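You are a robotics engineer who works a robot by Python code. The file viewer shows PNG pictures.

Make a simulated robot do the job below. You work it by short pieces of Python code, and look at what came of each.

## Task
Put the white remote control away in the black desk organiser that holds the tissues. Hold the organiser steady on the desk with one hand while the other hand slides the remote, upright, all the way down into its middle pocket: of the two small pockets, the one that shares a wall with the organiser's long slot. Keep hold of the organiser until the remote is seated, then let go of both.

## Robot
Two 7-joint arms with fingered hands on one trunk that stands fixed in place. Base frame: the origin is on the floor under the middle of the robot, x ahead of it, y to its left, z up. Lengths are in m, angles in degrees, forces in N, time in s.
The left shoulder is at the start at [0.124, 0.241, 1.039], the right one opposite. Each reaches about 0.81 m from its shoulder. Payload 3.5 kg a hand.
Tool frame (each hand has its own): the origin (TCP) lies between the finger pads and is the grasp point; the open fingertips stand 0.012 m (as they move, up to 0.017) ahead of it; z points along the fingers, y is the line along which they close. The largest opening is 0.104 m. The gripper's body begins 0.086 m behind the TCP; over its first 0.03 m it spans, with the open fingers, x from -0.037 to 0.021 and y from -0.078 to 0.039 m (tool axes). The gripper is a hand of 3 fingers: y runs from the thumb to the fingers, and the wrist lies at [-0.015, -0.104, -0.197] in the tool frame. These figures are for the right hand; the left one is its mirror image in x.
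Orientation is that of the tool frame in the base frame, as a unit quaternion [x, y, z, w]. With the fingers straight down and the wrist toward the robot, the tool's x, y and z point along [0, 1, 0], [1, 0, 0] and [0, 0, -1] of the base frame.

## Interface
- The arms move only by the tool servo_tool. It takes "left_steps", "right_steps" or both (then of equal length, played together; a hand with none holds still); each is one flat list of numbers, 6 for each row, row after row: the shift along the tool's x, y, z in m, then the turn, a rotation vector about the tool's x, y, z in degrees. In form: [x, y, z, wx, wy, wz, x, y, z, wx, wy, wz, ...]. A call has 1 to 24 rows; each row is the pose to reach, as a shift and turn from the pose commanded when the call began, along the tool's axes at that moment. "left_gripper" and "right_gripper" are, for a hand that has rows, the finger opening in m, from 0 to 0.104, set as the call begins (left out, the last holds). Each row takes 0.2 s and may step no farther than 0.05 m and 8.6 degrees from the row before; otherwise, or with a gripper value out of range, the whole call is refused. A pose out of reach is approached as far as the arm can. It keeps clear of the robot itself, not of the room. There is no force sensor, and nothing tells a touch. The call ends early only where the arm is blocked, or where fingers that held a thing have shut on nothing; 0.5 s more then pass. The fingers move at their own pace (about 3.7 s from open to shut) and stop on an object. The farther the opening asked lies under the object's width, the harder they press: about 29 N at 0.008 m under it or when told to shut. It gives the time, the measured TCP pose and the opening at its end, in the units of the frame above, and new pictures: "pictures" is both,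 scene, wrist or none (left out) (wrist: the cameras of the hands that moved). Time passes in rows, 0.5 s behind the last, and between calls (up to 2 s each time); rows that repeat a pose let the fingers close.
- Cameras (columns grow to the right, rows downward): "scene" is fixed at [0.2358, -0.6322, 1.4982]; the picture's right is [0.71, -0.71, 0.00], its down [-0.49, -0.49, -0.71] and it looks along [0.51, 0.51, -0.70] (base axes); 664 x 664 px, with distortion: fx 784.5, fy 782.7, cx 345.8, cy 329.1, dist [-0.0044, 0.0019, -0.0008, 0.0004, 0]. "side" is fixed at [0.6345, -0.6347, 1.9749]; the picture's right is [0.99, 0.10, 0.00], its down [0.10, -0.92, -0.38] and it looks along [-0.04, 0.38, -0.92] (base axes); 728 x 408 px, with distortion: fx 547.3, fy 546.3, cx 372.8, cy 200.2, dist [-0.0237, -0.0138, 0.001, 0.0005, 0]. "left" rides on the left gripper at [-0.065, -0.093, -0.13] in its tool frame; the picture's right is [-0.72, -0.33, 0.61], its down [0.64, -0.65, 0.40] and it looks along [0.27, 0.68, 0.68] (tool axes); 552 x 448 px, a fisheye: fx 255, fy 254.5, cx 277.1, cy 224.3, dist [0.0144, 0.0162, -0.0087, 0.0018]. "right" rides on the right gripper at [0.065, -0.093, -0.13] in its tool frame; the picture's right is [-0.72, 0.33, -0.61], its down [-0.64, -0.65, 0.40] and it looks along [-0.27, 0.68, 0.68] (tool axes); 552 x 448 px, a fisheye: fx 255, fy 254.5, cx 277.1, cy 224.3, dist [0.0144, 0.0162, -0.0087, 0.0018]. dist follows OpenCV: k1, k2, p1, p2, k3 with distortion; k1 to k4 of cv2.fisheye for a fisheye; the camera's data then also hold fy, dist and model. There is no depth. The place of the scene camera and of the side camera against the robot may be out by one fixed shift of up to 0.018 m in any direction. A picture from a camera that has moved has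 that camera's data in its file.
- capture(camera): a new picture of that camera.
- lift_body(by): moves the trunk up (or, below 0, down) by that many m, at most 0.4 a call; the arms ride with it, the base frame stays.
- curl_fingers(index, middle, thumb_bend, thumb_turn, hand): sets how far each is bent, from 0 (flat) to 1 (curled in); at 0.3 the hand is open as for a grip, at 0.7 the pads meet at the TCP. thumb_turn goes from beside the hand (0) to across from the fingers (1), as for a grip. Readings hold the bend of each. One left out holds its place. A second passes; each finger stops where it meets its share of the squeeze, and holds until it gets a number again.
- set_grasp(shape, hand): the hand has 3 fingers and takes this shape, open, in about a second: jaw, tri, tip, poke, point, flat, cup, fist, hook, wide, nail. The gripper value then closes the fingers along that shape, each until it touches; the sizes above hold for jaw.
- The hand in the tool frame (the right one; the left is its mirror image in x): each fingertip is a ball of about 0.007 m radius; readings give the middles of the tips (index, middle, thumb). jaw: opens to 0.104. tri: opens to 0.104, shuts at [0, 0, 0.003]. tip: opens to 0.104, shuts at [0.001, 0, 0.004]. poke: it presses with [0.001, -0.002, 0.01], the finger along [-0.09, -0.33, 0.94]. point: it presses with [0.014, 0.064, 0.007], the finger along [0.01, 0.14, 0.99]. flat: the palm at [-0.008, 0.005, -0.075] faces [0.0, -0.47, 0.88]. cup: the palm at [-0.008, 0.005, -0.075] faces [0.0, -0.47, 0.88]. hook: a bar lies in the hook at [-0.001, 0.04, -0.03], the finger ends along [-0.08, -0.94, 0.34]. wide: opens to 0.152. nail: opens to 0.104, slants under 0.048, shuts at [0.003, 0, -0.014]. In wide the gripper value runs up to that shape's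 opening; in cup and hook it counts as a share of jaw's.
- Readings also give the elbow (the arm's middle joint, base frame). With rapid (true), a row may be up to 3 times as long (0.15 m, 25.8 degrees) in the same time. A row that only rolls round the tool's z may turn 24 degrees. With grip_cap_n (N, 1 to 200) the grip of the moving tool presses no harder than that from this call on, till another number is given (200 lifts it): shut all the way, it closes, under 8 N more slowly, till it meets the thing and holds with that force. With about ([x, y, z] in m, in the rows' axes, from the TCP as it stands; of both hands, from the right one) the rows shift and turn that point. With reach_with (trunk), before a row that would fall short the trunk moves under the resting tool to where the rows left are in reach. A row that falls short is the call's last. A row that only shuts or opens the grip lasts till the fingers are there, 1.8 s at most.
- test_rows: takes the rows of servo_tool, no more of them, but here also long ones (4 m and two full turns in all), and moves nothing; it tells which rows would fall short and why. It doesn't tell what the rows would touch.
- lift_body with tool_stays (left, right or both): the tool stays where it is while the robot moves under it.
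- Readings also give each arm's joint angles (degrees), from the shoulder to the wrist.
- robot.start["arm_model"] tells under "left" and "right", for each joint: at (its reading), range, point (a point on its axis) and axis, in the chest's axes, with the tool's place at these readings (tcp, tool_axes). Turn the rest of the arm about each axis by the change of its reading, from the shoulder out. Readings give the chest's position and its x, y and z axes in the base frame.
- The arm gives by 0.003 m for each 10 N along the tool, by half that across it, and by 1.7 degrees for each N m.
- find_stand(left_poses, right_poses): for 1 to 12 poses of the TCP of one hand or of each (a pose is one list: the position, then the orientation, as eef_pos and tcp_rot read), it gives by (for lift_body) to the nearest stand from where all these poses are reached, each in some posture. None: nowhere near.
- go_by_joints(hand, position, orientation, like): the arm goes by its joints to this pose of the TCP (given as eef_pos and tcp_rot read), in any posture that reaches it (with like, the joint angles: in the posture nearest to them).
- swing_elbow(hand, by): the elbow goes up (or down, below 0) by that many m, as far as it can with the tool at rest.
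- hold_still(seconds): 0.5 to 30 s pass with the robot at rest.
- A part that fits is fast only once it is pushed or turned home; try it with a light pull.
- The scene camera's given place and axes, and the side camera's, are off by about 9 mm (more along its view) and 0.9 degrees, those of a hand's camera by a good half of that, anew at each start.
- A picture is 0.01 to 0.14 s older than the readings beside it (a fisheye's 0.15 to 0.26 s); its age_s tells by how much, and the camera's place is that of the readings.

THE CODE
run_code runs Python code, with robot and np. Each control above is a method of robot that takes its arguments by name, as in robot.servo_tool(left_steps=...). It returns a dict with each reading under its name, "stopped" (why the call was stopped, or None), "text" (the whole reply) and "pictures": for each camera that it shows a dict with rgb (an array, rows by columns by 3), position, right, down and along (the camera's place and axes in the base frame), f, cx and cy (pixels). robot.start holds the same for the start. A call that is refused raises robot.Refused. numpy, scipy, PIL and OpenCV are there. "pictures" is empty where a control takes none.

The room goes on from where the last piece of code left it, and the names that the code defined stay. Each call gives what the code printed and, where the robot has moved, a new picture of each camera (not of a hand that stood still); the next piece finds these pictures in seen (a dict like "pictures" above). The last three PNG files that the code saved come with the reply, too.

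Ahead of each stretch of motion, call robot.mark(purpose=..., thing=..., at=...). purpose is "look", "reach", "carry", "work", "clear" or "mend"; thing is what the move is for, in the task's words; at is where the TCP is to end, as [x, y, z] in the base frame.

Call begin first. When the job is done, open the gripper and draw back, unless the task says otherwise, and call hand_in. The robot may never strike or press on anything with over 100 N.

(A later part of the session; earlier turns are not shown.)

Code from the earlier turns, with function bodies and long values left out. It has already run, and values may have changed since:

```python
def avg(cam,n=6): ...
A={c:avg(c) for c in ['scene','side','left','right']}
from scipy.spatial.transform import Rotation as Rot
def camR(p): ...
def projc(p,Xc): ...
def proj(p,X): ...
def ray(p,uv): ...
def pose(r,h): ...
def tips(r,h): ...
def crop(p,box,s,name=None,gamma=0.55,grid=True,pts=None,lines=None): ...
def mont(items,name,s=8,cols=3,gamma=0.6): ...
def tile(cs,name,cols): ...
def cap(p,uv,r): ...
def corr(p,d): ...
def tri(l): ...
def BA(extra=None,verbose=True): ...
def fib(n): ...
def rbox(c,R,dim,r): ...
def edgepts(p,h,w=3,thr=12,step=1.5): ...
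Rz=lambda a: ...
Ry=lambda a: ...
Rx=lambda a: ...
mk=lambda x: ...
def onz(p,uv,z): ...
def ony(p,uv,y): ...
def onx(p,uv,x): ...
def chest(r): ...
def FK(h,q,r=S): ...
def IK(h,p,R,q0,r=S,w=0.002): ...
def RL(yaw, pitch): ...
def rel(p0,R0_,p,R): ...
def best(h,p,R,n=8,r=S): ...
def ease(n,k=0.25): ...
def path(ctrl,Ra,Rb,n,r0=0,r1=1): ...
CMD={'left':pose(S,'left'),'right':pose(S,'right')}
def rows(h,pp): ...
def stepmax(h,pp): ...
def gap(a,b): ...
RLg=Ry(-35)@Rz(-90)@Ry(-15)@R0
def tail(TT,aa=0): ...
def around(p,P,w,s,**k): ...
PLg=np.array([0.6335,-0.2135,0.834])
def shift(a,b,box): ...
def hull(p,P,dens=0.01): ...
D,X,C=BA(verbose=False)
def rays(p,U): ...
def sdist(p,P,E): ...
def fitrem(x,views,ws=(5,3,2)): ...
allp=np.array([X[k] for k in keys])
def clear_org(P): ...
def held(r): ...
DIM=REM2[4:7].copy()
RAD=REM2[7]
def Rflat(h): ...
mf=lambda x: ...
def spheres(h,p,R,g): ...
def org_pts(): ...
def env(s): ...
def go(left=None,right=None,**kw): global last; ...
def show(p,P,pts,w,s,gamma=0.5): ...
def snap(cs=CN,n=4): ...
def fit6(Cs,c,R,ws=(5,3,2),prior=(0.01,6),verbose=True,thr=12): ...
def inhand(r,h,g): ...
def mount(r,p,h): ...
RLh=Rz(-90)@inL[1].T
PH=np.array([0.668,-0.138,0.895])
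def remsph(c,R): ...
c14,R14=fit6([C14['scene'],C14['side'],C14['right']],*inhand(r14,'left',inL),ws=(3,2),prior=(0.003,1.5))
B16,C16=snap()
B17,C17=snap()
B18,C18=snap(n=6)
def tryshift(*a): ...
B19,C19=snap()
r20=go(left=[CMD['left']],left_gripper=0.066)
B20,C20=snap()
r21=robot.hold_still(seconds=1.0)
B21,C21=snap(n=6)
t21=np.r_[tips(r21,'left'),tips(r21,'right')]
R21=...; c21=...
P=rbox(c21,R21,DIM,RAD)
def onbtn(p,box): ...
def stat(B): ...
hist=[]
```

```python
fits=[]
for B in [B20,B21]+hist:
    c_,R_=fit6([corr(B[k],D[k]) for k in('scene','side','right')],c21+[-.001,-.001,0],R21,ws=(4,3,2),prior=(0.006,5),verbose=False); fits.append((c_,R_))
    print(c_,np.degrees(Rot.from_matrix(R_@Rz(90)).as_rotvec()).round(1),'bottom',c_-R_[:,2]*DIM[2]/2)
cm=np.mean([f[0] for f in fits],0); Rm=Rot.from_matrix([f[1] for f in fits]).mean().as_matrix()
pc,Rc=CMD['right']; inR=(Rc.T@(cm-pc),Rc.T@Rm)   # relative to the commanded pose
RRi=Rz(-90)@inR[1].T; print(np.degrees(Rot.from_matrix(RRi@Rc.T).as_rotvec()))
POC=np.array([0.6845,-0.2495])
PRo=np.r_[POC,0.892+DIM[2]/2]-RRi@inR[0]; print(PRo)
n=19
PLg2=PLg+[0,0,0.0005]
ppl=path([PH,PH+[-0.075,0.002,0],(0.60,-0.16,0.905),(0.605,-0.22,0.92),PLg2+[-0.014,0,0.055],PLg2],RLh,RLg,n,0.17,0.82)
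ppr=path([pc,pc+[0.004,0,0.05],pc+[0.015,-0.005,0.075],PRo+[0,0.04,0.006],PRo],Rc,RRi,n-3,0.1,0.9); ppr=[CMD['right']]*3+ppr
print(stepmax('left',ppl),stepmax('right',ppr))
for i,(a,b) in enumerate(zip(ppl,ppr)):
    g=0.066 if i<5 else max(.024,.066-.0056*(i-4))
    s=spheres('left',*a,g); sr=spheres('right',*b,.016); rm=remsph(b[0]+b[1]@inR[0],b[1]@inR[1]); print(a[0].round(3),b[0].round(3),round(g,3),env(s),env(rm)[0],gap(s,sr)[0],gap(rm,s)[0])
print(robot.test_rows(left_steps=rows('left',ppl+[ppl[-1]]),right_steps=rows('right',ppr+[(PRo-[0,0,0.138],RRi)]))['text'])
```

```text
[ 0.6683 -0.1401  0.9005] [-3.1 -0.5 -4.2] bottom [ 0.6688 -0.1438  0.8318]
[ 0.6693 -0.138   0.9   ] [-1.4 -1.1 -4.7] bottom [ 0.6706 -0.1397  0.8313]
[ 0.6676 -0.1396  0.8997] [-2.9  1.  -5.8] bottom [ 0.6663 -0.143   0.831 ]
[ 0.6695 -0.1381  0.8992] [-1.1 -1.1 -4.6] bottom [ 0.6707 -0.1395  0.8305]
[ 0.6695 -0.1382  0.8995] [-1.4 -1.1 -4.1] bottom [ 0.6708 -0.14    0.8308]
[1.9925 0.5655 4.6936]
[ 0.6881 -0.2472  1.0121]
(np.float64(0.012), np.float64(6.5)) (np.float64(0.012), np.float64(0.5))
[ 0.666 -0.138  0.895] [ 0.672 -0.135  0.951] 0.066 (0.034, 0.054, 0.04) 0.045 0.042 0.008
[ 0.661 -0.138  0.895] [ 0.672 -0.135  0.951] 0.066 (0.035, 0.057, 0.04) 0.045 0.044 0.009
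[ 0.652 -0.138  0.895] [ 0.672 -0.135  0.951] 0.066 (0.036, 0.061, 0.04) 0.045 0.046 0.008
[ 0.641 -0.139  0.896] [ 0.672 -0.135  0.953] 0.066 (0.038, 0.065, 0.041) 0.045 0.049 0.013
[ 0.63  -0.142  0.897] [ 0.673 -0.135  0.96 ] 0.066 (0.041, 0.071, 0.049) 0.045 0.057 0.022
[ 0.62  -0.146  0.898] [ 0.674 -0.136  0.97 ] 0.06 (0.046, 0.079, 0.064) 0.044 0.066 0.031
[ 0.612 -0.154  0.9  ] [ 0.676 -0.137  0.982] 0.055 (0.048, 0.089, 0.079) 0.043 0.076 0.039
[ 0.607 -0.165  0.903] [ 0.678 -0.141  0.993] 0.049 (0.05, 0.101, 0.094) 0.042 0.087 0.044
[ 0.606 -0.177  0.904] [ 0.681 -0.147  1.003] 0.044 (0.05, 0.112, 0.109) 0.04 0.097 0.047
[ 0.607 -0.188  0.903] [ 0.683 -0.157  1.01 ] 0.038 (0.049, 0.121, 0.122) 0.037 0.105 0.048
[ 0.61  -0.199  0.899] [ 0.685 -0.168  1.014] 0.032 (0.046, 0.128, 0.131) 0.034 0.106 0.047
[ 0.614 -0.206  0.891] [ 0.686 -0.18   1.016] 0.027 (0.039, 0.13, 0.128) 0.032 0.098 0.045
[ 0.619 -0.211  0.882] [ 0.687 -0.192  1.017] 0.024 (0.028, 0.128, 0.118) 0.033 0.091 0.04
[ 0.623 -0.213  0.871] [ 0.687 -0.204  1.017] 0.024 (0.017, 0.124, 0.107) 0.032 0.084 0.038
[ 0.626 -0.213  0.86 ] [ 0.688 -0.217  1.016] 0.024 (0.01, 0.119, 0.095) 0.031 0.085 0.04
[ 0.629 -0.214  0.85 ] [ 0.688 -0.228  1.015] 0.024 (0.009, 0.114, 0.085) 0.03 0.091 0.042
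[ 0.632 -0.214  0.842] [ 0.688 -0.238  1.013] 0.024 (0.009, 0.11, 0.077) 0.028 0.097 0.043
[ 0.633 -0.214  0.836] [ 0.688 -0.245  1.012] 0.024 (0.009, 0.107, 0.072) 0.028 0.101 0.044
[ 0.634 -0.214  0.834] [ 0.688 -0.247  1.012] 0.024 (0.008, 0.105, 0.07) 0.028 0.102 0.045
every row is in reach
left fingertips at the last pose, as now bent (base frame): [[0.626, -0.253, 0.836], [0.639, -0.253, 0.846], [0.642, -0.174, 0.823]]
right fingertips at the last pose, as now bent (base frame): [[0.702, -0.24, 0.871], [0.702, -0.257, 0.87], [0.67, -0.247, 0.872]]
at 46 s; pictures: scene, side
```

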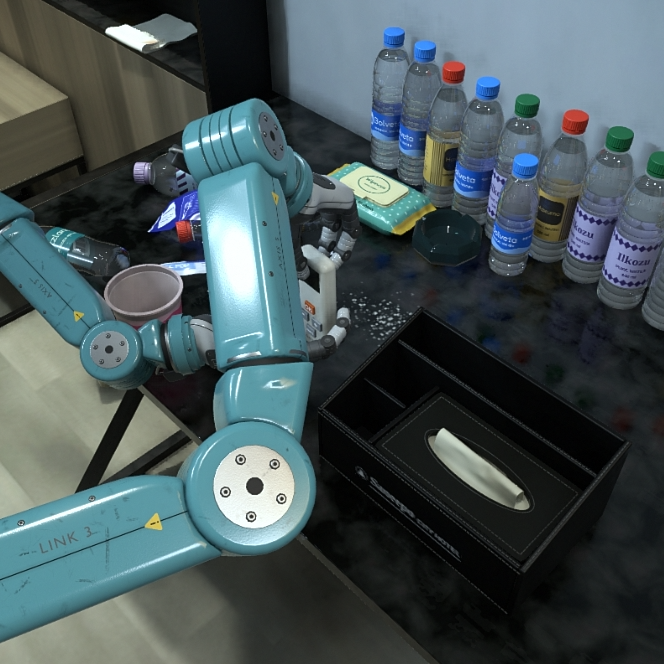

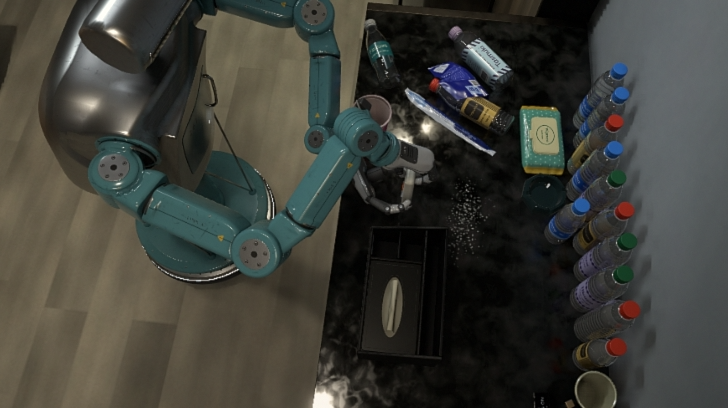

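```python
robot.mark(purpose='reach',thing='black desk organiser',at=PLg2.tolist())
PB=PH+[-0.042,-0.002,0.002]
r23=go(left=path([PH,PB],RLh,RLh,4))
assert r23['stopped'] is None and r23['right_finger_gap']>0.01
n=14
ppl=path([PB,(0.595,-0.15,0.90),(0.603,-0.22,0.92),PLg2+[-0.014,0,0.055],PLg2],RLh,RLg,n,0.0,0.8)
ppr=path([pc,pc+[0.004,0,0.05],pc+[0.015,-0.005,0.075],PRo+[0,0.04,0.006],PRo],Rc,RRi,n,0.1,0.9)
cl=[]
for i,(a,b) in enumerate(zip(ppl,ppr)):
    s=spheres('left',*a,max(.024,.066-.0056*(i+1))); sr=spheres('right',*b,.016); rm=remsph(b[0]+b[1]@inR[0],b[1]@inR[1]); cl.append((env(s)[0],env(rm)[0],gap(s,sr)[0],gap(rm,s)[0]))
print(np.min(cl,0),stepmax('left',ppl),stepmax('right',ppr))
t=robot.test_rows(left_steps=rows('left',ppl),right_steps=rows('right',ppr))['text']
assert t.startswith('every') and np.min(cl)>0.006 and stepmax('left',ppl)[1]<8.5
robot.mark(purpose='carry',thing='white remote control',at=PRo.tolist())
r24=go(left=ppl,right=ppr,left_gripper=0.024)
assert r24['stopped'] is None
robot.mark(purpose='work',thing='black desk organiser',at=PLg2.tolist())
r25=go(left=[CMD['left']],left_gripper=0.001)
B25,C25=snap(); t25=np.r_[tips(r25,'left'),tips(r25,'right')]
def heldR():
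    p,R=CMD['right']; return p+R@inR[0],R@inR[1]
P=rbox(*heldR(),DIM,RAD); pts=np.r_[t25,allp[:10]]
tile([show(C25['left'],P,pts,100,4),show(C25['right'],P,pts,100,4),show(C25['scene'],P,pts,100,4),show(C25['side'],P,pts,50,8)],'a.png',2)
```

```text
t 47.4 stopped None
left [ 0.6259 -0.1401  0.8971] err mm [-0.1 -0.1  0.1] deg [0.14 0.04 0.12] q [98.5, 1.6, -111.3, 93.0, -29.2, -63.3, 21.3]
  left 0.0671 [0.44, 0.45, 0.44, 0.99] [[-0.0053, 0.04, 0.0047], [0.0115, 0.0401, 0.0039], [-0.0002, -0.0407, 0.0031]]
  right 0.0152 [0.64, 0.65, 0.63, 1.0] [[0.0055, 0.0136, 0.0042], [-0.011, 0.0132, 0.0043], [0.0028, -0.0181, 0.003]]
[0.008 0.028 0.053 0.026] (np.float64(0.012), np.float64(7.2)) (np.float64(0.014), np.float64(0.6))
t 50.7 stopped None
left [ 0.6328 -0.2132  0.8345] err mm [-0.7  0.3  0. ] deg [0.08 0.43 0.36] q [102.0, -5.6, -95.7, 61.6, 84.5, -23.6, -36.9]
right [ 0.6882 -0.2471  1.0114] err mm [ 0.1  0.1 -0.7] deg [-0.19  0.25 -0.3 ] q [103.2, 32.9, -46.6, 74.6, 58.5, -94.4, 25.8]
  left 0.0226 [0.6, 0.61, 0.61, 1.0] [[-0.0059, 0.0188, 0.0036], [0.0111, 0.0187, 0.0038], [0.0, -0.0199, 0.0033]]
  right 0.0156 [0.64, 0.65, 0.62, 1.0] [[0.0055, 0.0136, 0.0042], [-0.0109, 0.0142, 0.0038], [0.0026, -0.0178, 0.0033]]
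t 52.4 stopped None
left [ 0.6331 -0.2135  0.8347] err mm [-0.4  0.   0.2] deg [-0.04  0.29  0.34] q [102.1, -5.7, -95.8, 61.4, 84.5, -23.6, -36.8]
  left 0.0011 [0.68, 0.69, 0.69, 1.0] [[-0.0069, 0.0082, 0.0053], [0.0086, 0.009, 0.0039], [0.0003, -0.007, 0.0019]]
  right 0.0144 [0.64, 0.65, 0.63, 1.0] [[0.0062, 0.0139, 0.0045], [-0.0126, 0.013, 0.0033], [0.0019, -0.0199, 0.004]]
at 52 s; pictures: scene, right, left, side, a.png
```

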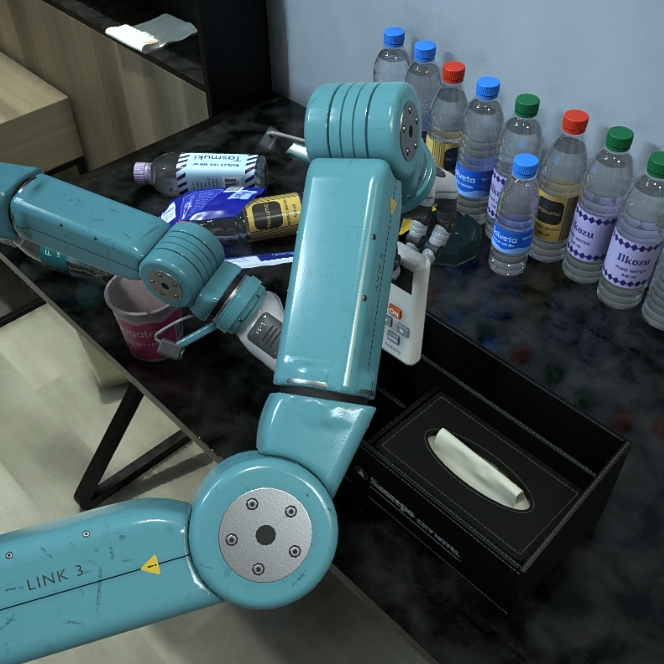

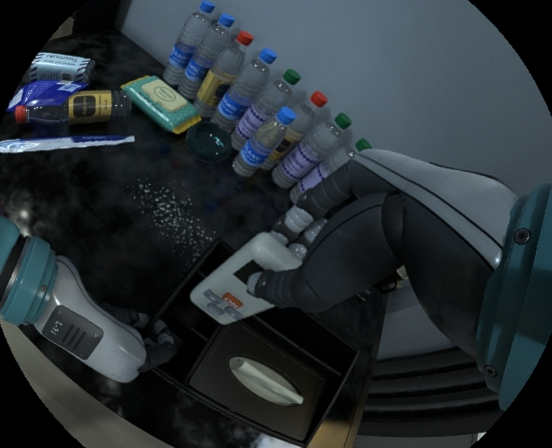

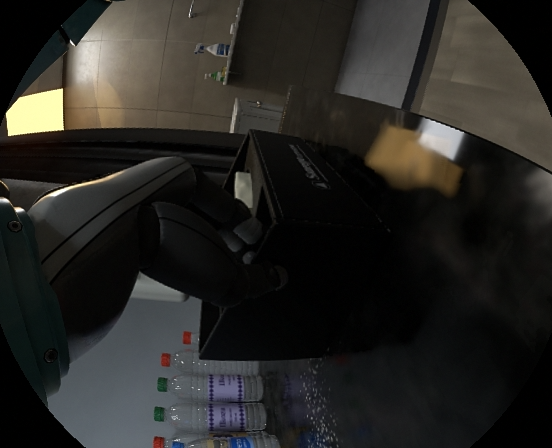

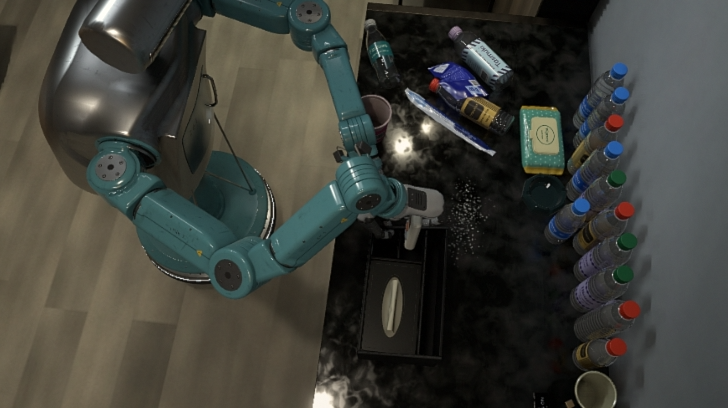

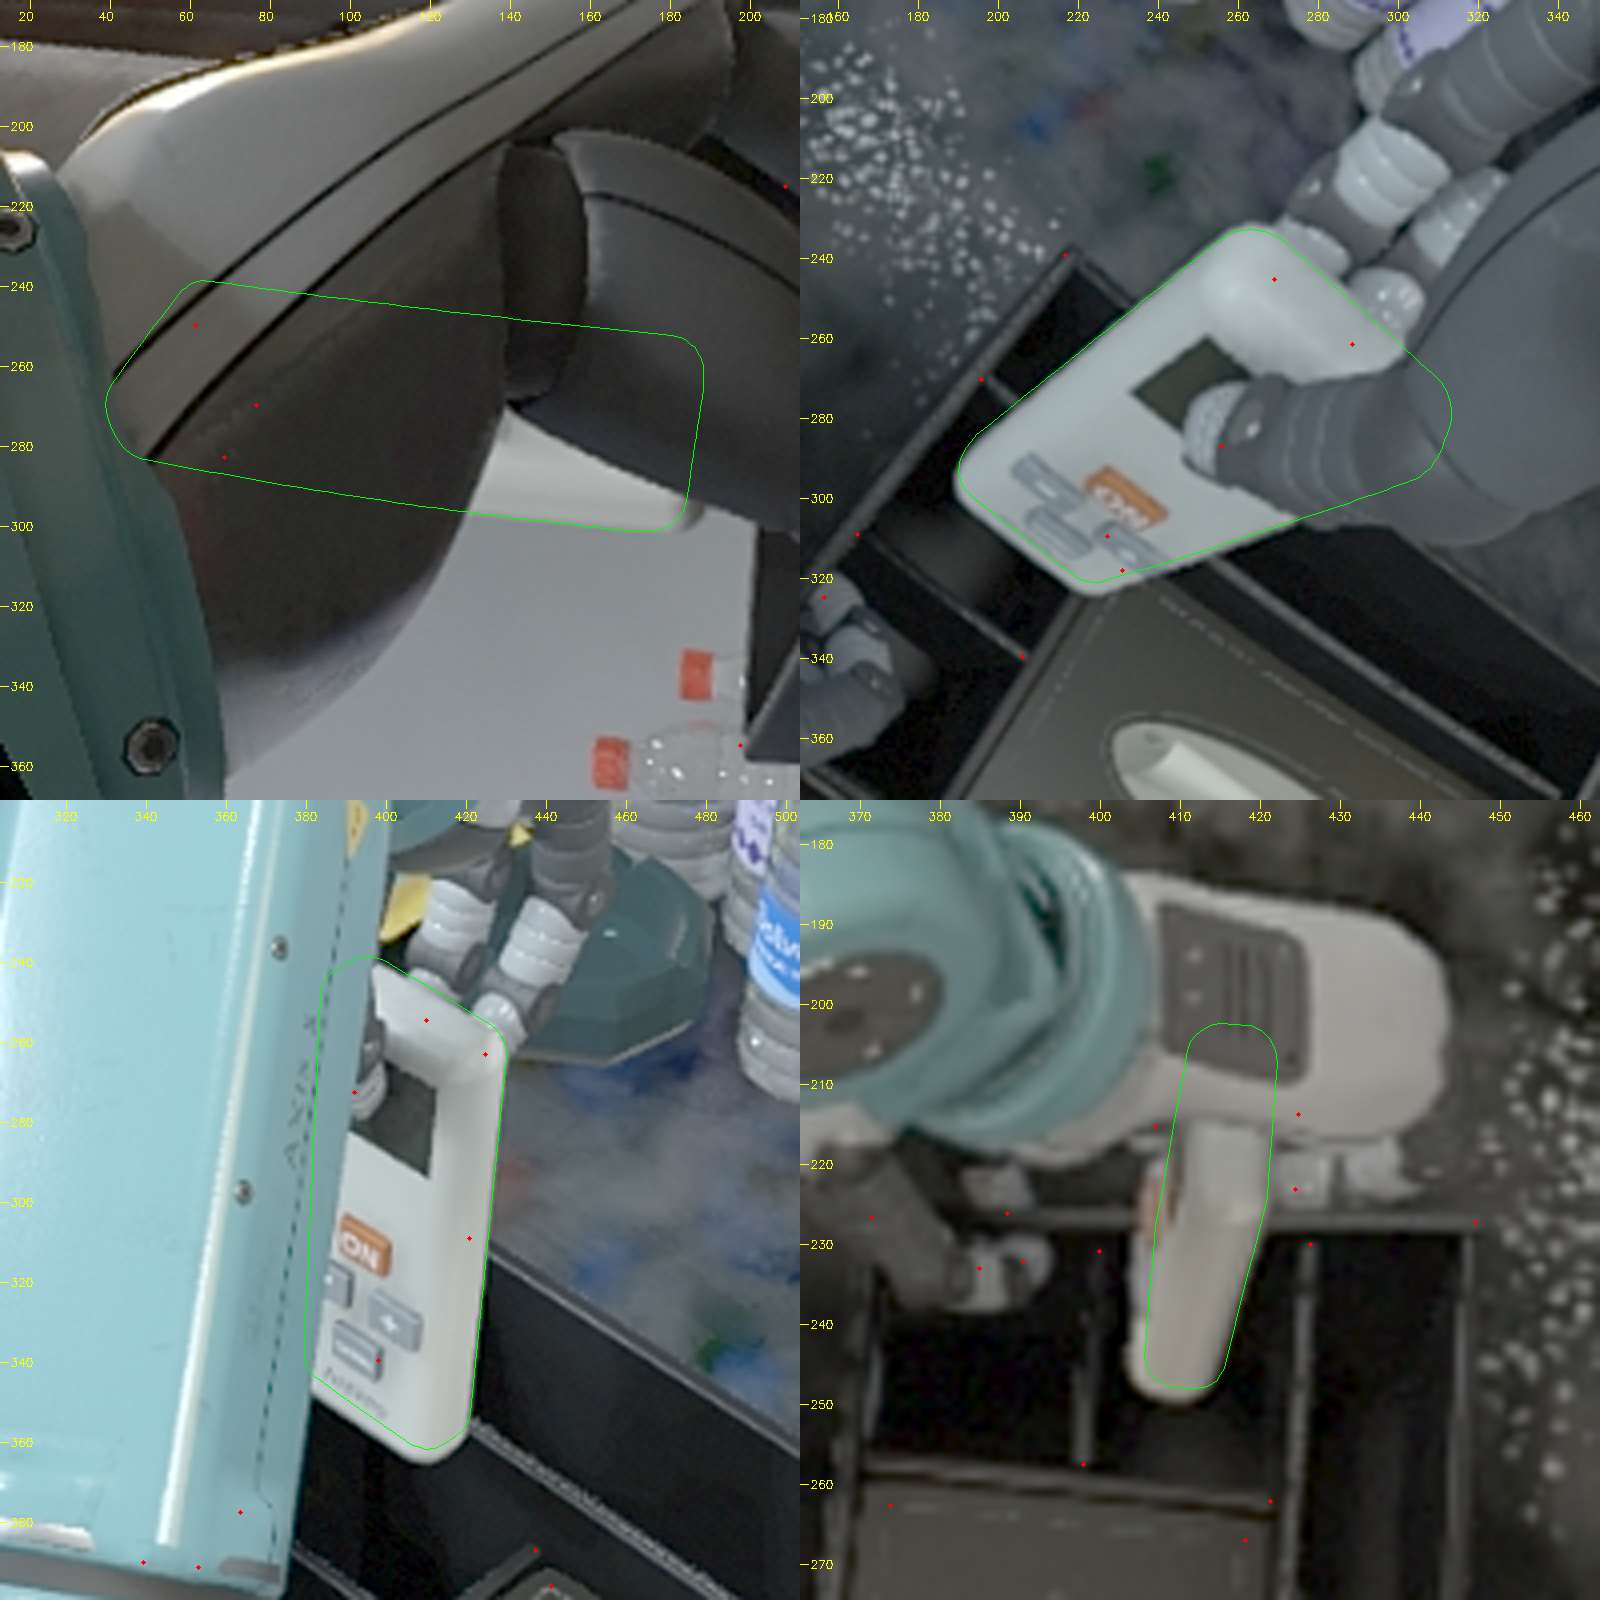

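```python
def rep(c,R): print('centre',c,'tilt',np.degrees(Rot.from_matrix(R@Rz(90)).as_rotvec()).round(1),'top',c+R[:,2]*DIM[2]/2,'bottom',c-R[:,2]*DIM[2]/2)
c25,R25=fit6([C25['scene'],C25['side'],C25['right']],*heldR(),ws=(5,3,2),prior=(0.006,5)); rep(c25,R25)
rep(*fit6([C25['scene'],C25['side']],c25,R25,ws=(3,2),prior=(0.006,5)))
rep(*fit6([C25['scene'],C25['side'],C25['right'],C25['left']],c25,R25,ws=(4,3,2),prior=(0.006,5)))
for bx_ in((590,420,645,480),(490,540,550,600),(420,380,470,440)): print(shift(A['scene'],B25['scene'],bx_))
print(shift(A['side'],B25['side'],(420,228,450,275)),shift(A['side'],B25['side'],(360,250,400,290)))
print('pocket floor',ony(C['scene'],(361.3,425.3),-0.2175),ony(C['side'],(412,243.7),-0.2175))
print('tissue wall inner edge',onz(C['scene'],(420,396.7),0.838),onz(C['side'],(410,259.7),0.838),'side wall inner edge',onz(C['side'],(412,228.5),0.862))
```

```text
fit d mm/deg [-1.17 -0.78 -1.82 -0.82  1.39 -0.02] n [140, 45, 134] med 0.2
centre [ 0.6833 -0.2503  0.959 ] tilt [-0.8  1.4 -0. ] top [ 0.685  -0.2493  1.0277] bottom [ 0.6817 -0.2513  0.8902]
fit d mm/deg [-0.77 -0.24  0.59 -0.04  0.21  1.63] n [141, 47] med 0.15
centre [ 0.6826 -0.2505  0.9596] tilt [-0.9  1.6  1.6] top [ 0.6845 -0.2494  1.0283] bottom [ 0.6807 -0.2516  0.8908]
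fit d mm/deg [ 0.   -0.   -0.01 -0.    0.03  0.08] n [141, 44, 134, 13] med 0.19
centre [ 0.6833 -0.2503  0.959 ] tilt [-0.8  1.4  0.1] top [ 0.685  -0.2493  1.0277] bottom [ 0.6816 -0.2513  0.8902]
(array([0.01, 0.14], dtype=float32), 0.998)
(array([-0.17, -0.03], dtype=float32), 0.996)
(array([ 0.03, -0.07], dtype=float32), 0.998)
(array([0.06, 0.25], dtype=float32), 0.968) (array([0.06, 0.23], dtype=float32), 0.95)
pocket floor [ 0.6616 -0.2175  0.7551] [ 0.6938 -0.2175  0.7569]
tissue wall inner edge [ 0.6882 -0.2801  0.838 ] [ 0.6885 -0.281   0.838 ] side wall inner edge [ 0.6864 -0.2184  0.862 ]
at 52 s; pictures: none, as the robot has not moved
```

```python
PRs=PRo+[0.0,0.0006,-0.134]
ppi=path([PRo,PRo+[0.004,0.0012,-0.04],PRo+[0.002,0.0006,-0.09],PRs],RRi,RRi,16)
t=robot.test_rows(right_steps=rows('right',ppi))['text']; assert t.startswith('every'),t
robot.mark(purpose='carry',thing='white remote control',at=PRs.tolist())
r26=go(right=ppi)
B26,C26=snap(); t26=np.r_[tips(r26,'left'),tips(r26,'right')]
c26,R26=fit6([C26['scene'],C26['side'],C26['right']],c25+(CMD['right'][0]-PRo),R25,ws=(4,3,2),prior=(0.004,2)); rep(c26,R26)
print(onbtn(B25['right'],(200,270,260,325)),onbtn(B26['right'],(200,270,260,325)),tryshift(B25['right'],B26['right'],(228,252,258,278)))
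P=rbox(c26,R26,DIM,RAD); pts=np.r_[t26,allp[:10]]
tile([show(C26['left'],P,pts,75,4),show(C26['right'],P,pts,75,4),show(C26['scene'],P,pts,75,4),show(C26['side'],P,pts,37,8)],'a.png',2)
```

```text
t 55.9 stopped None
right [ 0.6889 -0.2463  0.8792] err mm [0.8 0.3 1.1] deg [-0.02 -0.08  0.02] q [85.7, 38.3, -48.5, 84.4, 54.0, -81.1, 29.8]
  left 0.0009 [0.68, 0.69, 0.69, 1.0] [[-0.0048, 0.0075, 0.0054], [0.0086, 0.009, 0.0039], [0.0003, -0.007, 0.0019]]
  right 0.0162 [0.64, 0.66, 0.62, 1.0] [[0.006, 0.0134, 0.0041], [-0.0104, 0.0131, 0.0042], [0.0031, -0.0183, 0.0031]]
fit d mm/deg [ 0.15  1.44  1.6   1.77  0.74 -0.11] n [64, 18, 51] med 0.21
centre [ 0.6835 -0.2482  0.8266] tilt [ 0.9  2.1 -0.1] top [ 0.686  -0.2494  0.8953] bottom [ 0.6809 -0.2471  0.7578]
[229.6678 301.0182] [228.2965 297.8738] (array([-0.2 , -0.88], dtype=float32), 0.956)
at 56 s; pictures: scene, right, side, a.png
```

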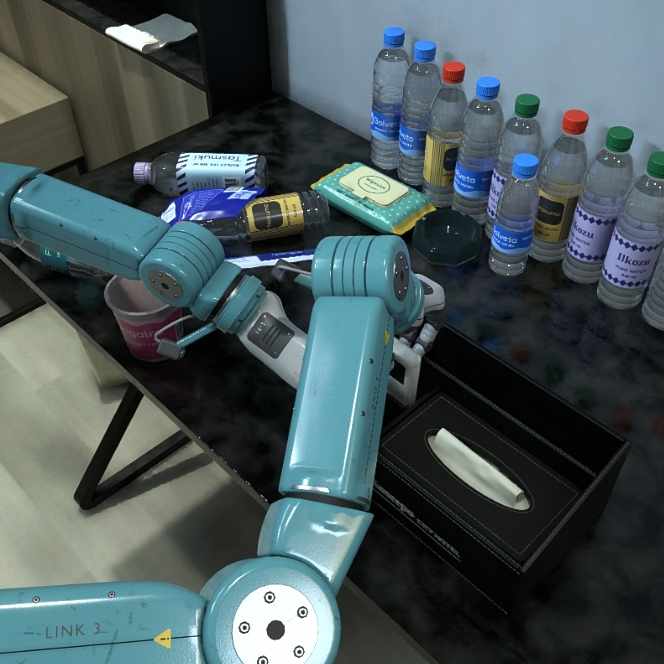

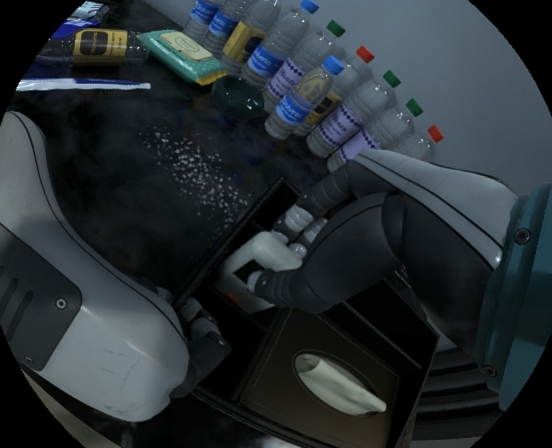

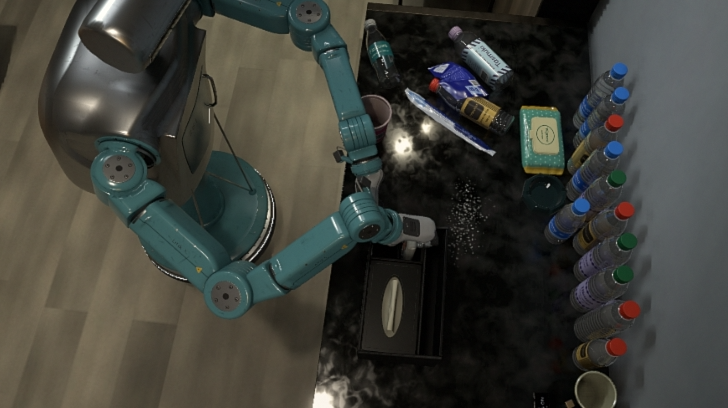

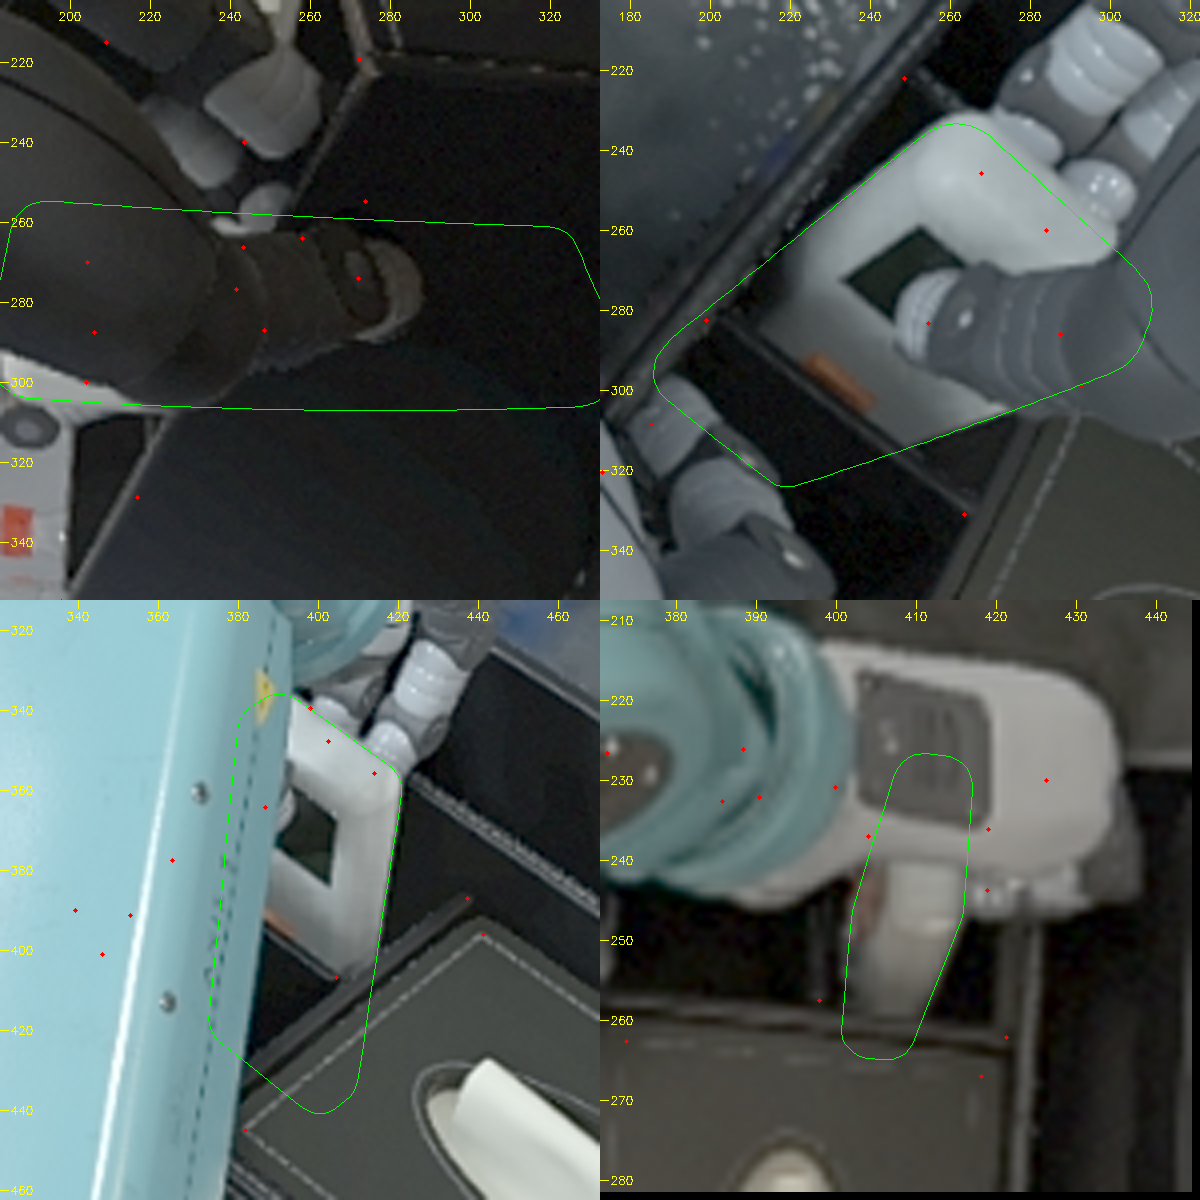

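```python
PRe=PRs+[-0.0015,0,-0.004]
robot.mark(purpose='work',thing='white remote control',at=PRe.tolist())
r27=go(right=path([PRs,PRe],RRi,RRi,3))
B27,C27=snap(); t27=np.r_[tips(r27,'left'),tips(r27,'right')]
c27,R27=fit6([C27['scene'],C27['side'],C27['right']],c26+[-.001,0,-.002],R26,ws=(4,3,2),prior=(0.004,2)); rep(c27,R27)
print('in scene',tryshift(B26['scene'],B27['scene'],(394,356,410,390)),'hand in scene',tryshift(B26['scene'],B27['scene'],(418,320,440,345)),'in hand',tryshift(B26['right'],B27['right'],(228,252,258,278)))
P=rbox(c27,R27,DIM,RAD); pts=np.r_[t27,allp[:10]]
tile([crop(C27['left'],(160,230,310,380),4,gamma=.5),show(C27['right'],P,pts,75,4),show(C27['scene'],P,pts,75,4),show(C27['side'],P,pts,37,8)],'a.png',2)
```

```text
t 56.8 stopped None
right [ 0.6883 -0.2453  0.8783] err mm [1.7 1.3 4.2] deg [-0.01 -0.25  0.17] q [85.3, 38.5, -48.5, 85.1, 53.9, -80.9, 30.1]
  left 0.0009 [0.68, 0.69, 0.69, 1.0] [[-0.0048, 0.0075, 0.0054], [0.0086, 0.009, 0.0039], [0.0003, -0.007, 0.0019]]
  right 0.0162 [0.65, 0.66, 0.62, 1.0] [[0.006, 0.0134, 0.0041], [-0.0104, 0.0131, 0.0042], [0.0031, -0.0183, 0.0031]]
fit d mm/deg [-1.27 -0.53  3.53 -0.68 -0.39 -0.17] n [72, 20, 70] med 0.29
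centre [ 0.6812 -0.2488  0.8281] tilt [ 0.3  1.7 -0.3] top [ 0.6833 -0.2491  0.8969] bottom [ 0.6791 -0.2484  0.7593]
in scene (array([-1.64,  0.22], dtype=float32), 0.99) hand in scene (array([-1.64,  0.59], dtype=float32), 0.997) in hand (array([-0.32, -0.63], dtype=float32), 0.988)
at 57 s; pictures: scene, side, a.png
```

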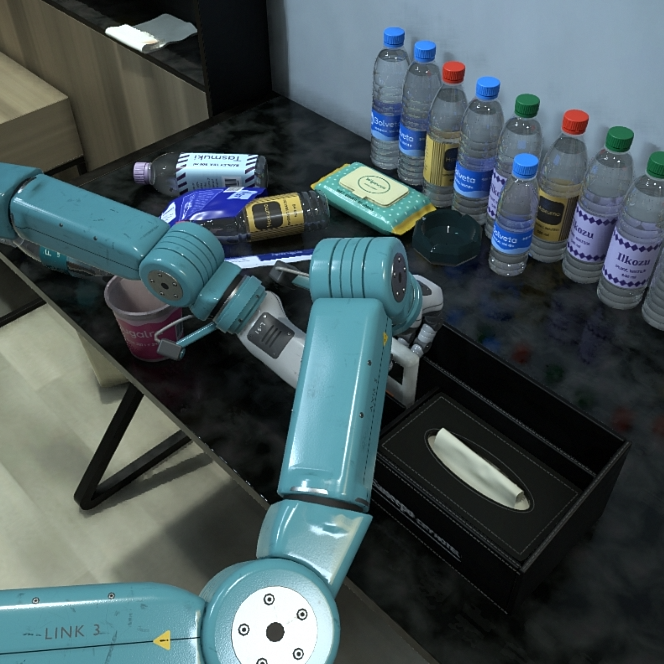

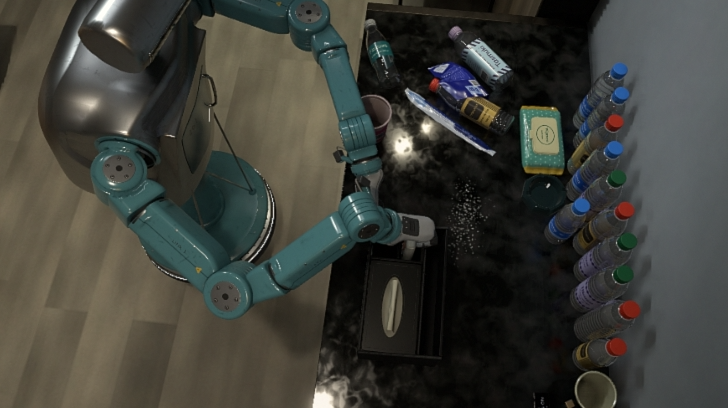

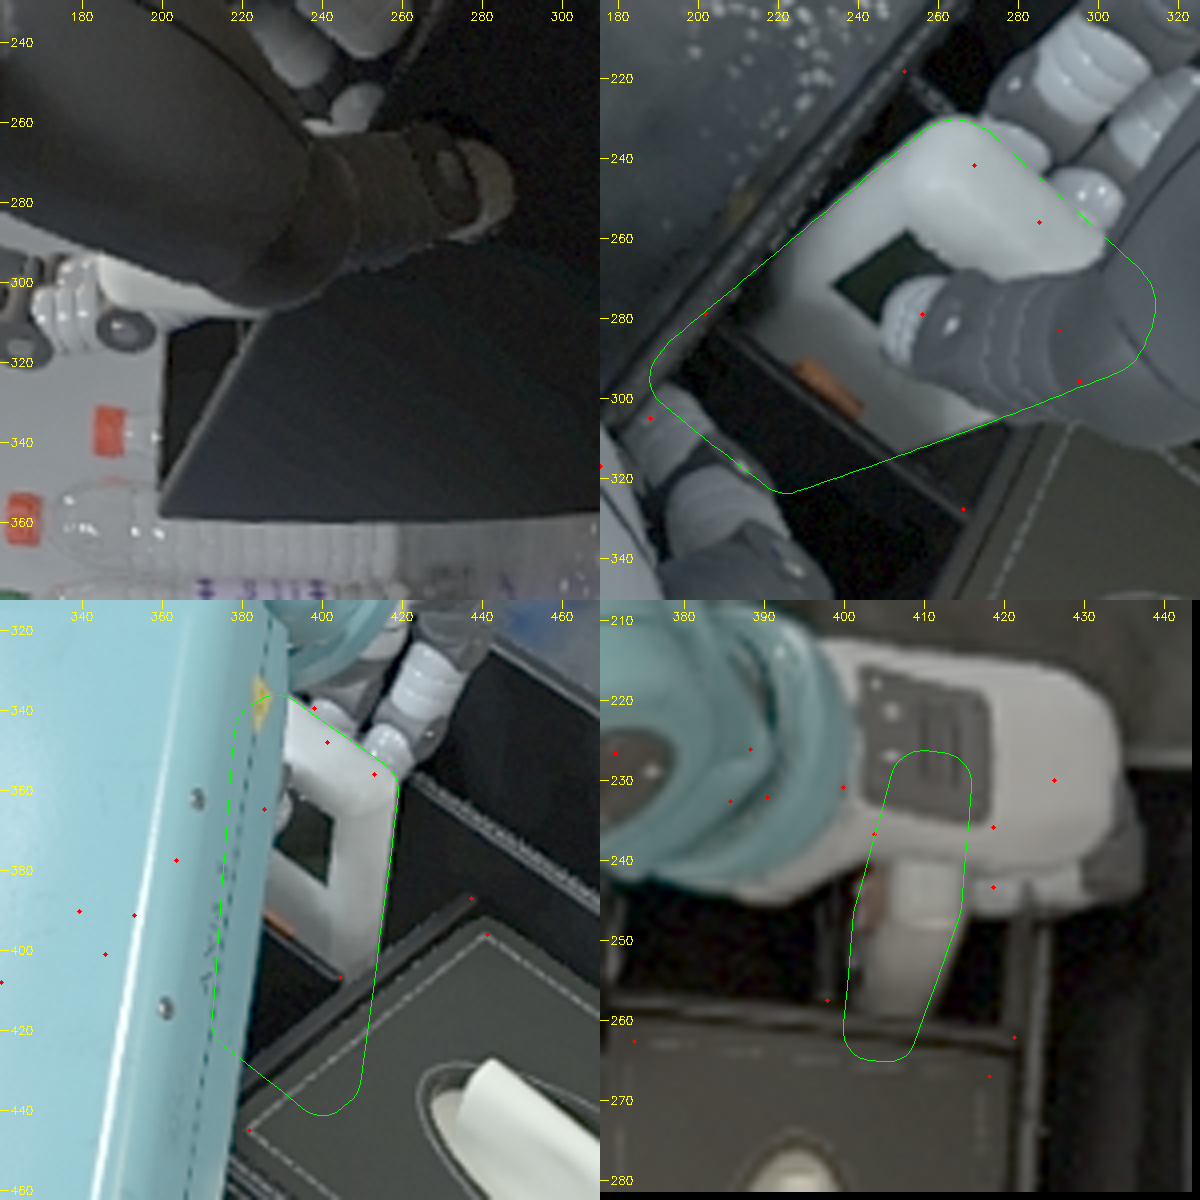

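```python
PRr=PRe+[0,0,0.0042]
robot.mark(purpose='clear',thing='white remote control',at=PRr.tolist())
r28=go(right=[(PRr,RRi),(PRr+[0,0,.0003],RRi),(PRr+[0,0,.001],RRi),(PRr+[0,0,.002],RRi)],right_gripper=0.034)
B28,C28=snap(); t28=np.r_[tips(r28,'left'),tips(r28,'right')]
print('in scene',tryshift(B27['scene'],B28['scene'],(394,356,410,390)))
c28,R28=fit6([C28['scene'],C28['side'],C28['right']],c27,R27,ws=(4,3,2),prior=(0.004,2)); rep(c28,R28)
pts=np.r_[t28,allp[:10]]
tile([crop(C28['left'],(160,230,310,380),4,gamma=.5),show(C28['right'],P,pts,75,4),show(C28['scene'],P,pts,75,4),show(C28['side'],P,pts,37,8)],'a.png',2)
```

```text
t 58.1 stopped None
right [ 0.6869 -0.2466  0.8809] err mm [0.3 0.  0.6] deg [-0.02  0.08  0.02] q [85.7, 38.5, -48.3, 85.0, 54.1, -81.5, 30.0]
  left 0.0009 [0.68, 0.69, 0.69, 1.0] [[-0.0048, 0.0075, 0.0054], [0.0086, 0.009, 0.0039], [0.0003, -0.007, 0.0019]]
  right 0.0327 [0.56, 0.58, 0.57, 1.0] [[0.0062, 0.024, 0.0041], [-0.0104, 0.0226, 0.0046], [0.0017, -0.0254, 0.0023]]
in scene (array([-1.35,  2.7 ], dtype=float32), 0.972)
fit d mm/deg [ 1.77  0.96 -1.88 -0.4  -1.86 -5.15] n [63, 21, 62] med 0.19
centre [ 0.683  -0.2478  0.8262] tilt [-0.  -0.1 -5.4] top [ 0.6828 -0.2478  0.895 ] bottom [ 0.6831 -0.2479  0.7574]
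at 58 s; pictures: scene, right, side, a.png
```

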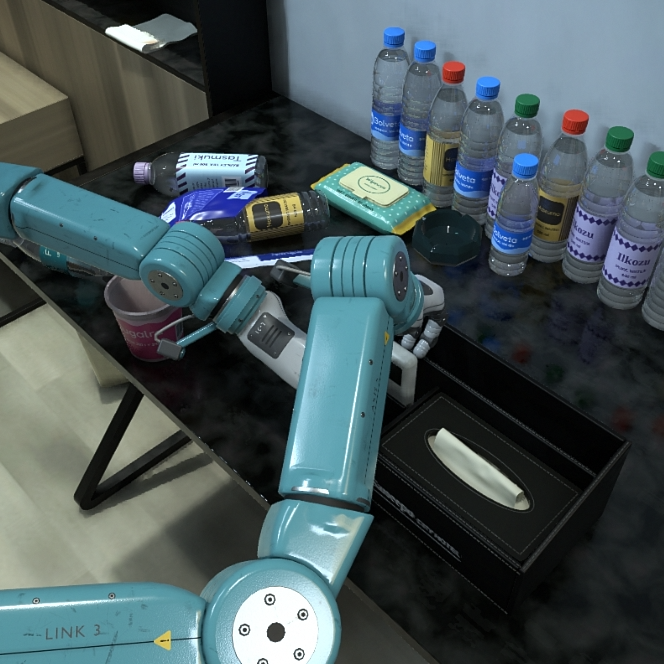

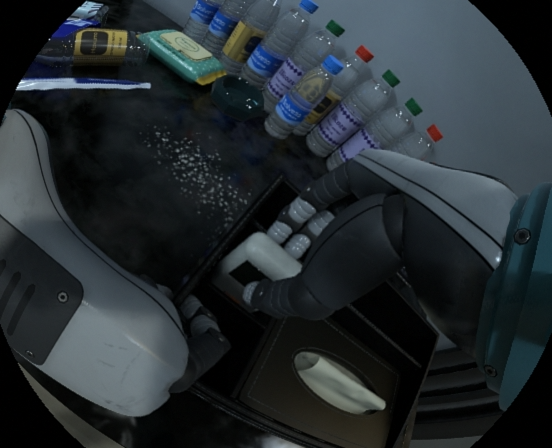

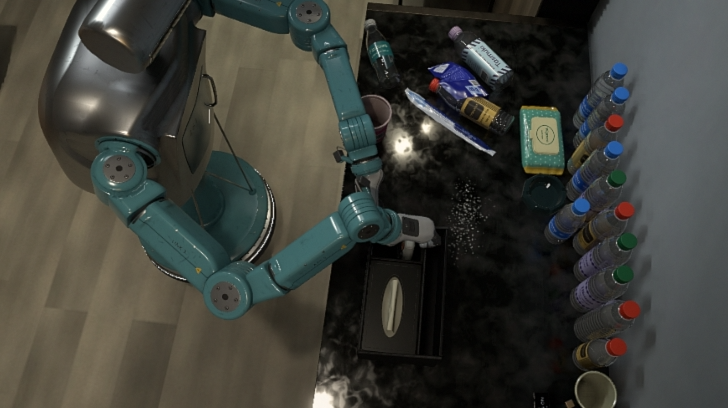

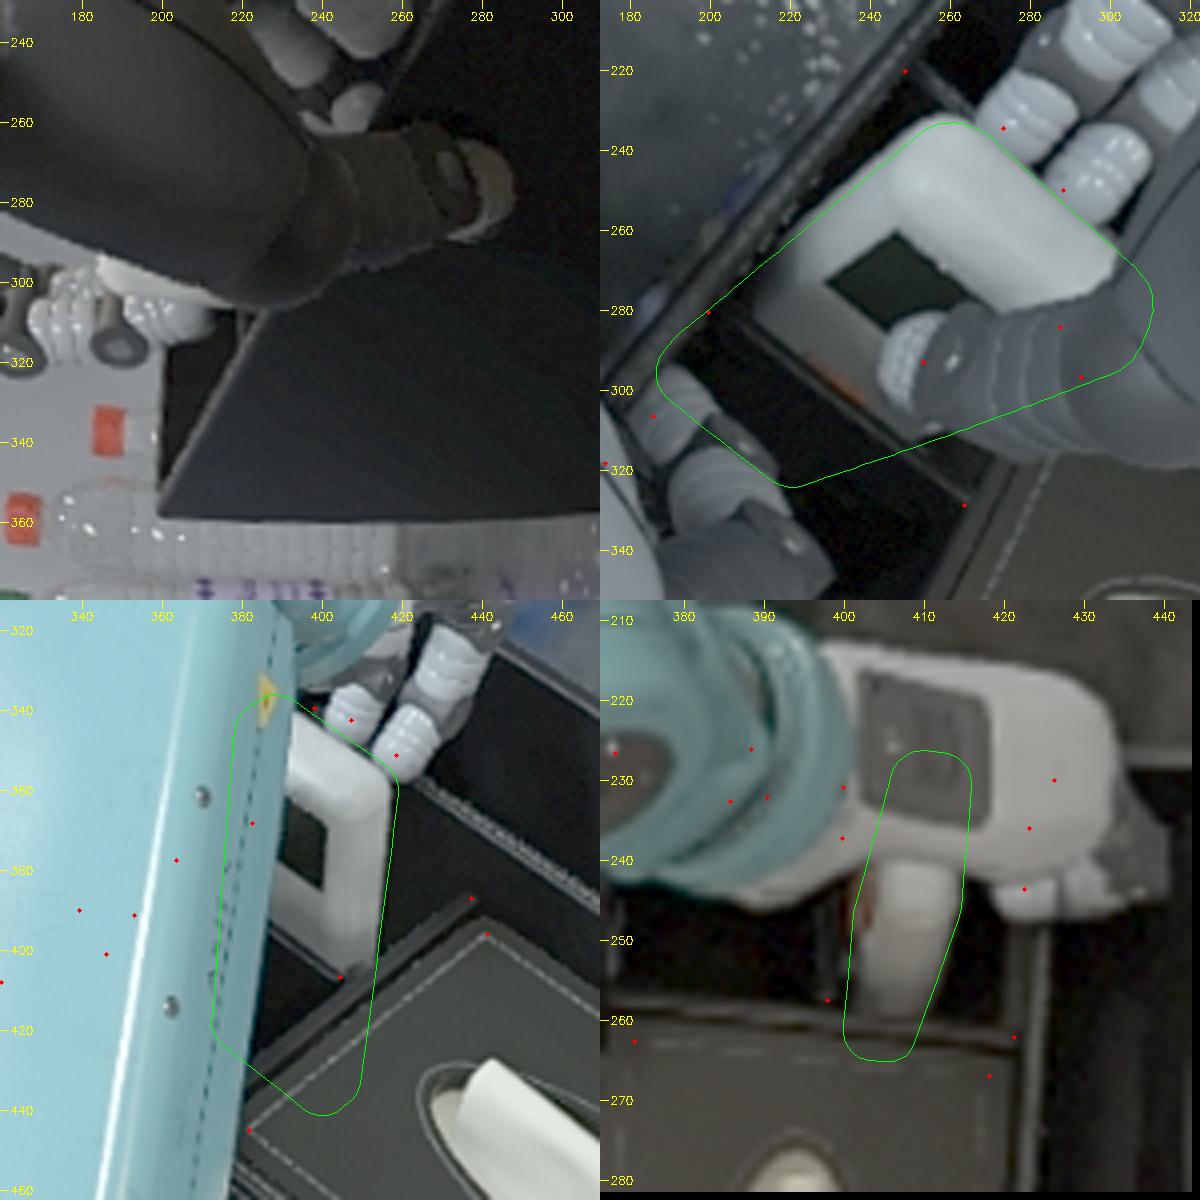

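```python
PLe=np.array([0.545,-0.08,0.98]); PRx=np.array([0.56,-0.38,1.01]); n=13
pl0=CMD['left'][0]; pr0=CMD['right'][0]
ppl=path([pl0,pl0+[-0.022,0,0.075],pl0+[-0.045,0.02,0.11],PLe],RLg,RLg,n)
ppr=path([pr0,pr0+[0,0,0.08],pr0+[0,-0.005,0.13],pr0+[-0.03,-0.06,0.135],PRx],RRi,RRi,n)
cl=[]; rm=remsph(c28,R28)
for i,(a,b) in enumerate(zip(ppl,ppr)):
    s=spheres('left',*a,min(.08,.018+.0056*(i+2))); sr=spheres('right',*b,min(.08,.034+.0056*(i+2))); cl.append((env(s)[0],env(s)[1],env(sr)[0],gap(s,sr)[0],gap(rm,s)[0],gap(rm,sr)[0]))
print(np.array(cl),stepmax('left',ppl),stepmax('right',ppr))
t=robot.test_rows(left_steps=rows('left',ppl),right_steps=rows('right',ppr))['text']; print(t)
assert t.startswith('every') and np.min(cl)>0.003
robot.mark(purpose='clear',thing='black desk organiser',at=PLe.tolist())
r29=go(left=[CMD['left']],left_gripper=0.018)
r30=go(left=ppl,right=ppr,left_gripper=0.08,right_gripper=0.08)
B30,C30=snap()
c30,R30=fit6([C30['scene'],C30['side']],c28,R28,ws=(4,3,2),prior=(0.004,2)); rep(c30,R30)
P=rbox(c28,R28,DIM,RAD)
tile([show(C30['left'],P,allp[:8],75,4),show(C30['right'],P,allp[:8],75,4),show(C30['scene'],P,allp[:8],75,4),show(C30['side'],P,allp[:8],37,8)],'a.png',2)
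for bx_ in((590,420,645,480),(490,540,550,600)): print(tryshift(A['scene'],B30['scene'],bx_))
print('cup',tryshift(A['scene'],B30['scene'],(100,290,190,365)))
d=np.abs(B30['side']['rgb']-A['side']['rgb']*B30['side']['rgb'][:,660:].mean()/A['side']['rgb'][:,660:].mean()); crop(np.clip(d*3,0,255),(300,0,680,408),2,'c.png',gamma=1)
```

```text
[[0.011 0.11  0.012 0.018 0.026 0.008]
 [0.015 0.115 0.029 0.02  0.031 0.012]
 [0.025 0.124 0.047 0.026 0.038 0.029]
 [0.044 0.134 0.069 0.034 0.047 0.053]
 [0.066 0.142 0.092 0.045 0.062 0.076]
 [0.083 0.149 0.111 0.061 0.079 0.091]
 [0.099 0.155 0.125 0.083 0.095 0.1  ]
 [0.113 0.16  0.137 0.112 0.112 0.108]
 [0.128 0.15  0.145 0.143 0.129 0.117]
 [0.143 0.14  0.154 0.174 0.146 0.127]
 [0.158 0.134 0.164 0.198 0.162 0.14 ]
 [0.169 0.131 0.166 0.217 0.174 0.15 ]
 [0.172 0.13  0.166 0.224 0.178 0.154]] (np.float64(0.022), np.float64(0.0)) (np.float64(0.026), np.float64(0.0))
every row is in reach
left fingertips at the last pose, as now bent (base frame): [[0.542, -0.089, 0.975], [0.554, -0.09, 0.984], [0.548, -0.074, 0.977]]
right fingertips at the last pose, as now bent (base frame): [[0.583, -0.372, 1.007], [0.585, -0.389, 1.005], [0.534, -0.381, 1.008]]
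t 59.3 stopped None
left [ 0.6328 -0.213   0.8349] err mm [-0.7  0.5  0.4] deg [-0.06  0.34  0.45] q [101.9, -5.6, -95.8, 61.5, 84.6, -23.5, -37.0]
  left 0.0196 [0.63, 0.63, 0.63, 1.0] [[-0.0053, 0.0167, 0.0036], [0.0111, 0.0162, 0.0043], [0.0003, -0.017, 0.0031]]
  right 0.0328 [0.56, 0.57, 0.57, 1.0] [[0.0062, 0.024, 0.0041], [-0.0105, 0.0241, 0.0033], [0.0002, -0.0248, 0.003]]
t 62.4 stopped None
left [ 0.5466 -0.08    0.9801] err mm [1.6 0.  0.1] deg [-0.06  0.34  0.45] q [117.0, 25.2, -85.7, 107.7, 77.1, -39.6, -13.0]
right [ 0.5604 -0.3796  1.0112] err mm [0.4 0.4 1.2] deg [-0.02 -0.08  0.02] q [90.0, 64.0, -32.9, 100.7, 76.3, -97.5, 23.5]
  left 0.0798 [0.39, 0.39, 0.4, 0.99] [[-0.0067, 0.0465, 0.004], [0.0106, 0.047, 0.0044], [-0.0005, -0.0477, 0.0032]]
  right 0.0803 [0.4, 0.39, 0.38, 0.99] [[0.0063, 0.0461, 0.0039], [-0.011, 0.0472, 0.0038], [-0.0006, -0.048, 0.0028]]
fit d mm/deg [-0.86  2.05  0.76  1.92 -0.32  1.26] n [36, 50] med 0.39
centre [ 0.6821 -0.2458  0.827 ] tilt [ 1.9 -0.4 -4.2] top [ 0.6816 -0.248   0.8957] bottom [ 0.6826 -0.2435  0.7582]
(array([-0.02,  0.2 ], dtype=float32), 0.996)
(array([-0.19, -0.01], dtype=float32), 0.997)
cup (array([-0.02,  0.05], dtype=float32), 0.949)
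at 62 s; pictures: scene, right, left, side, a.png, c.png
```

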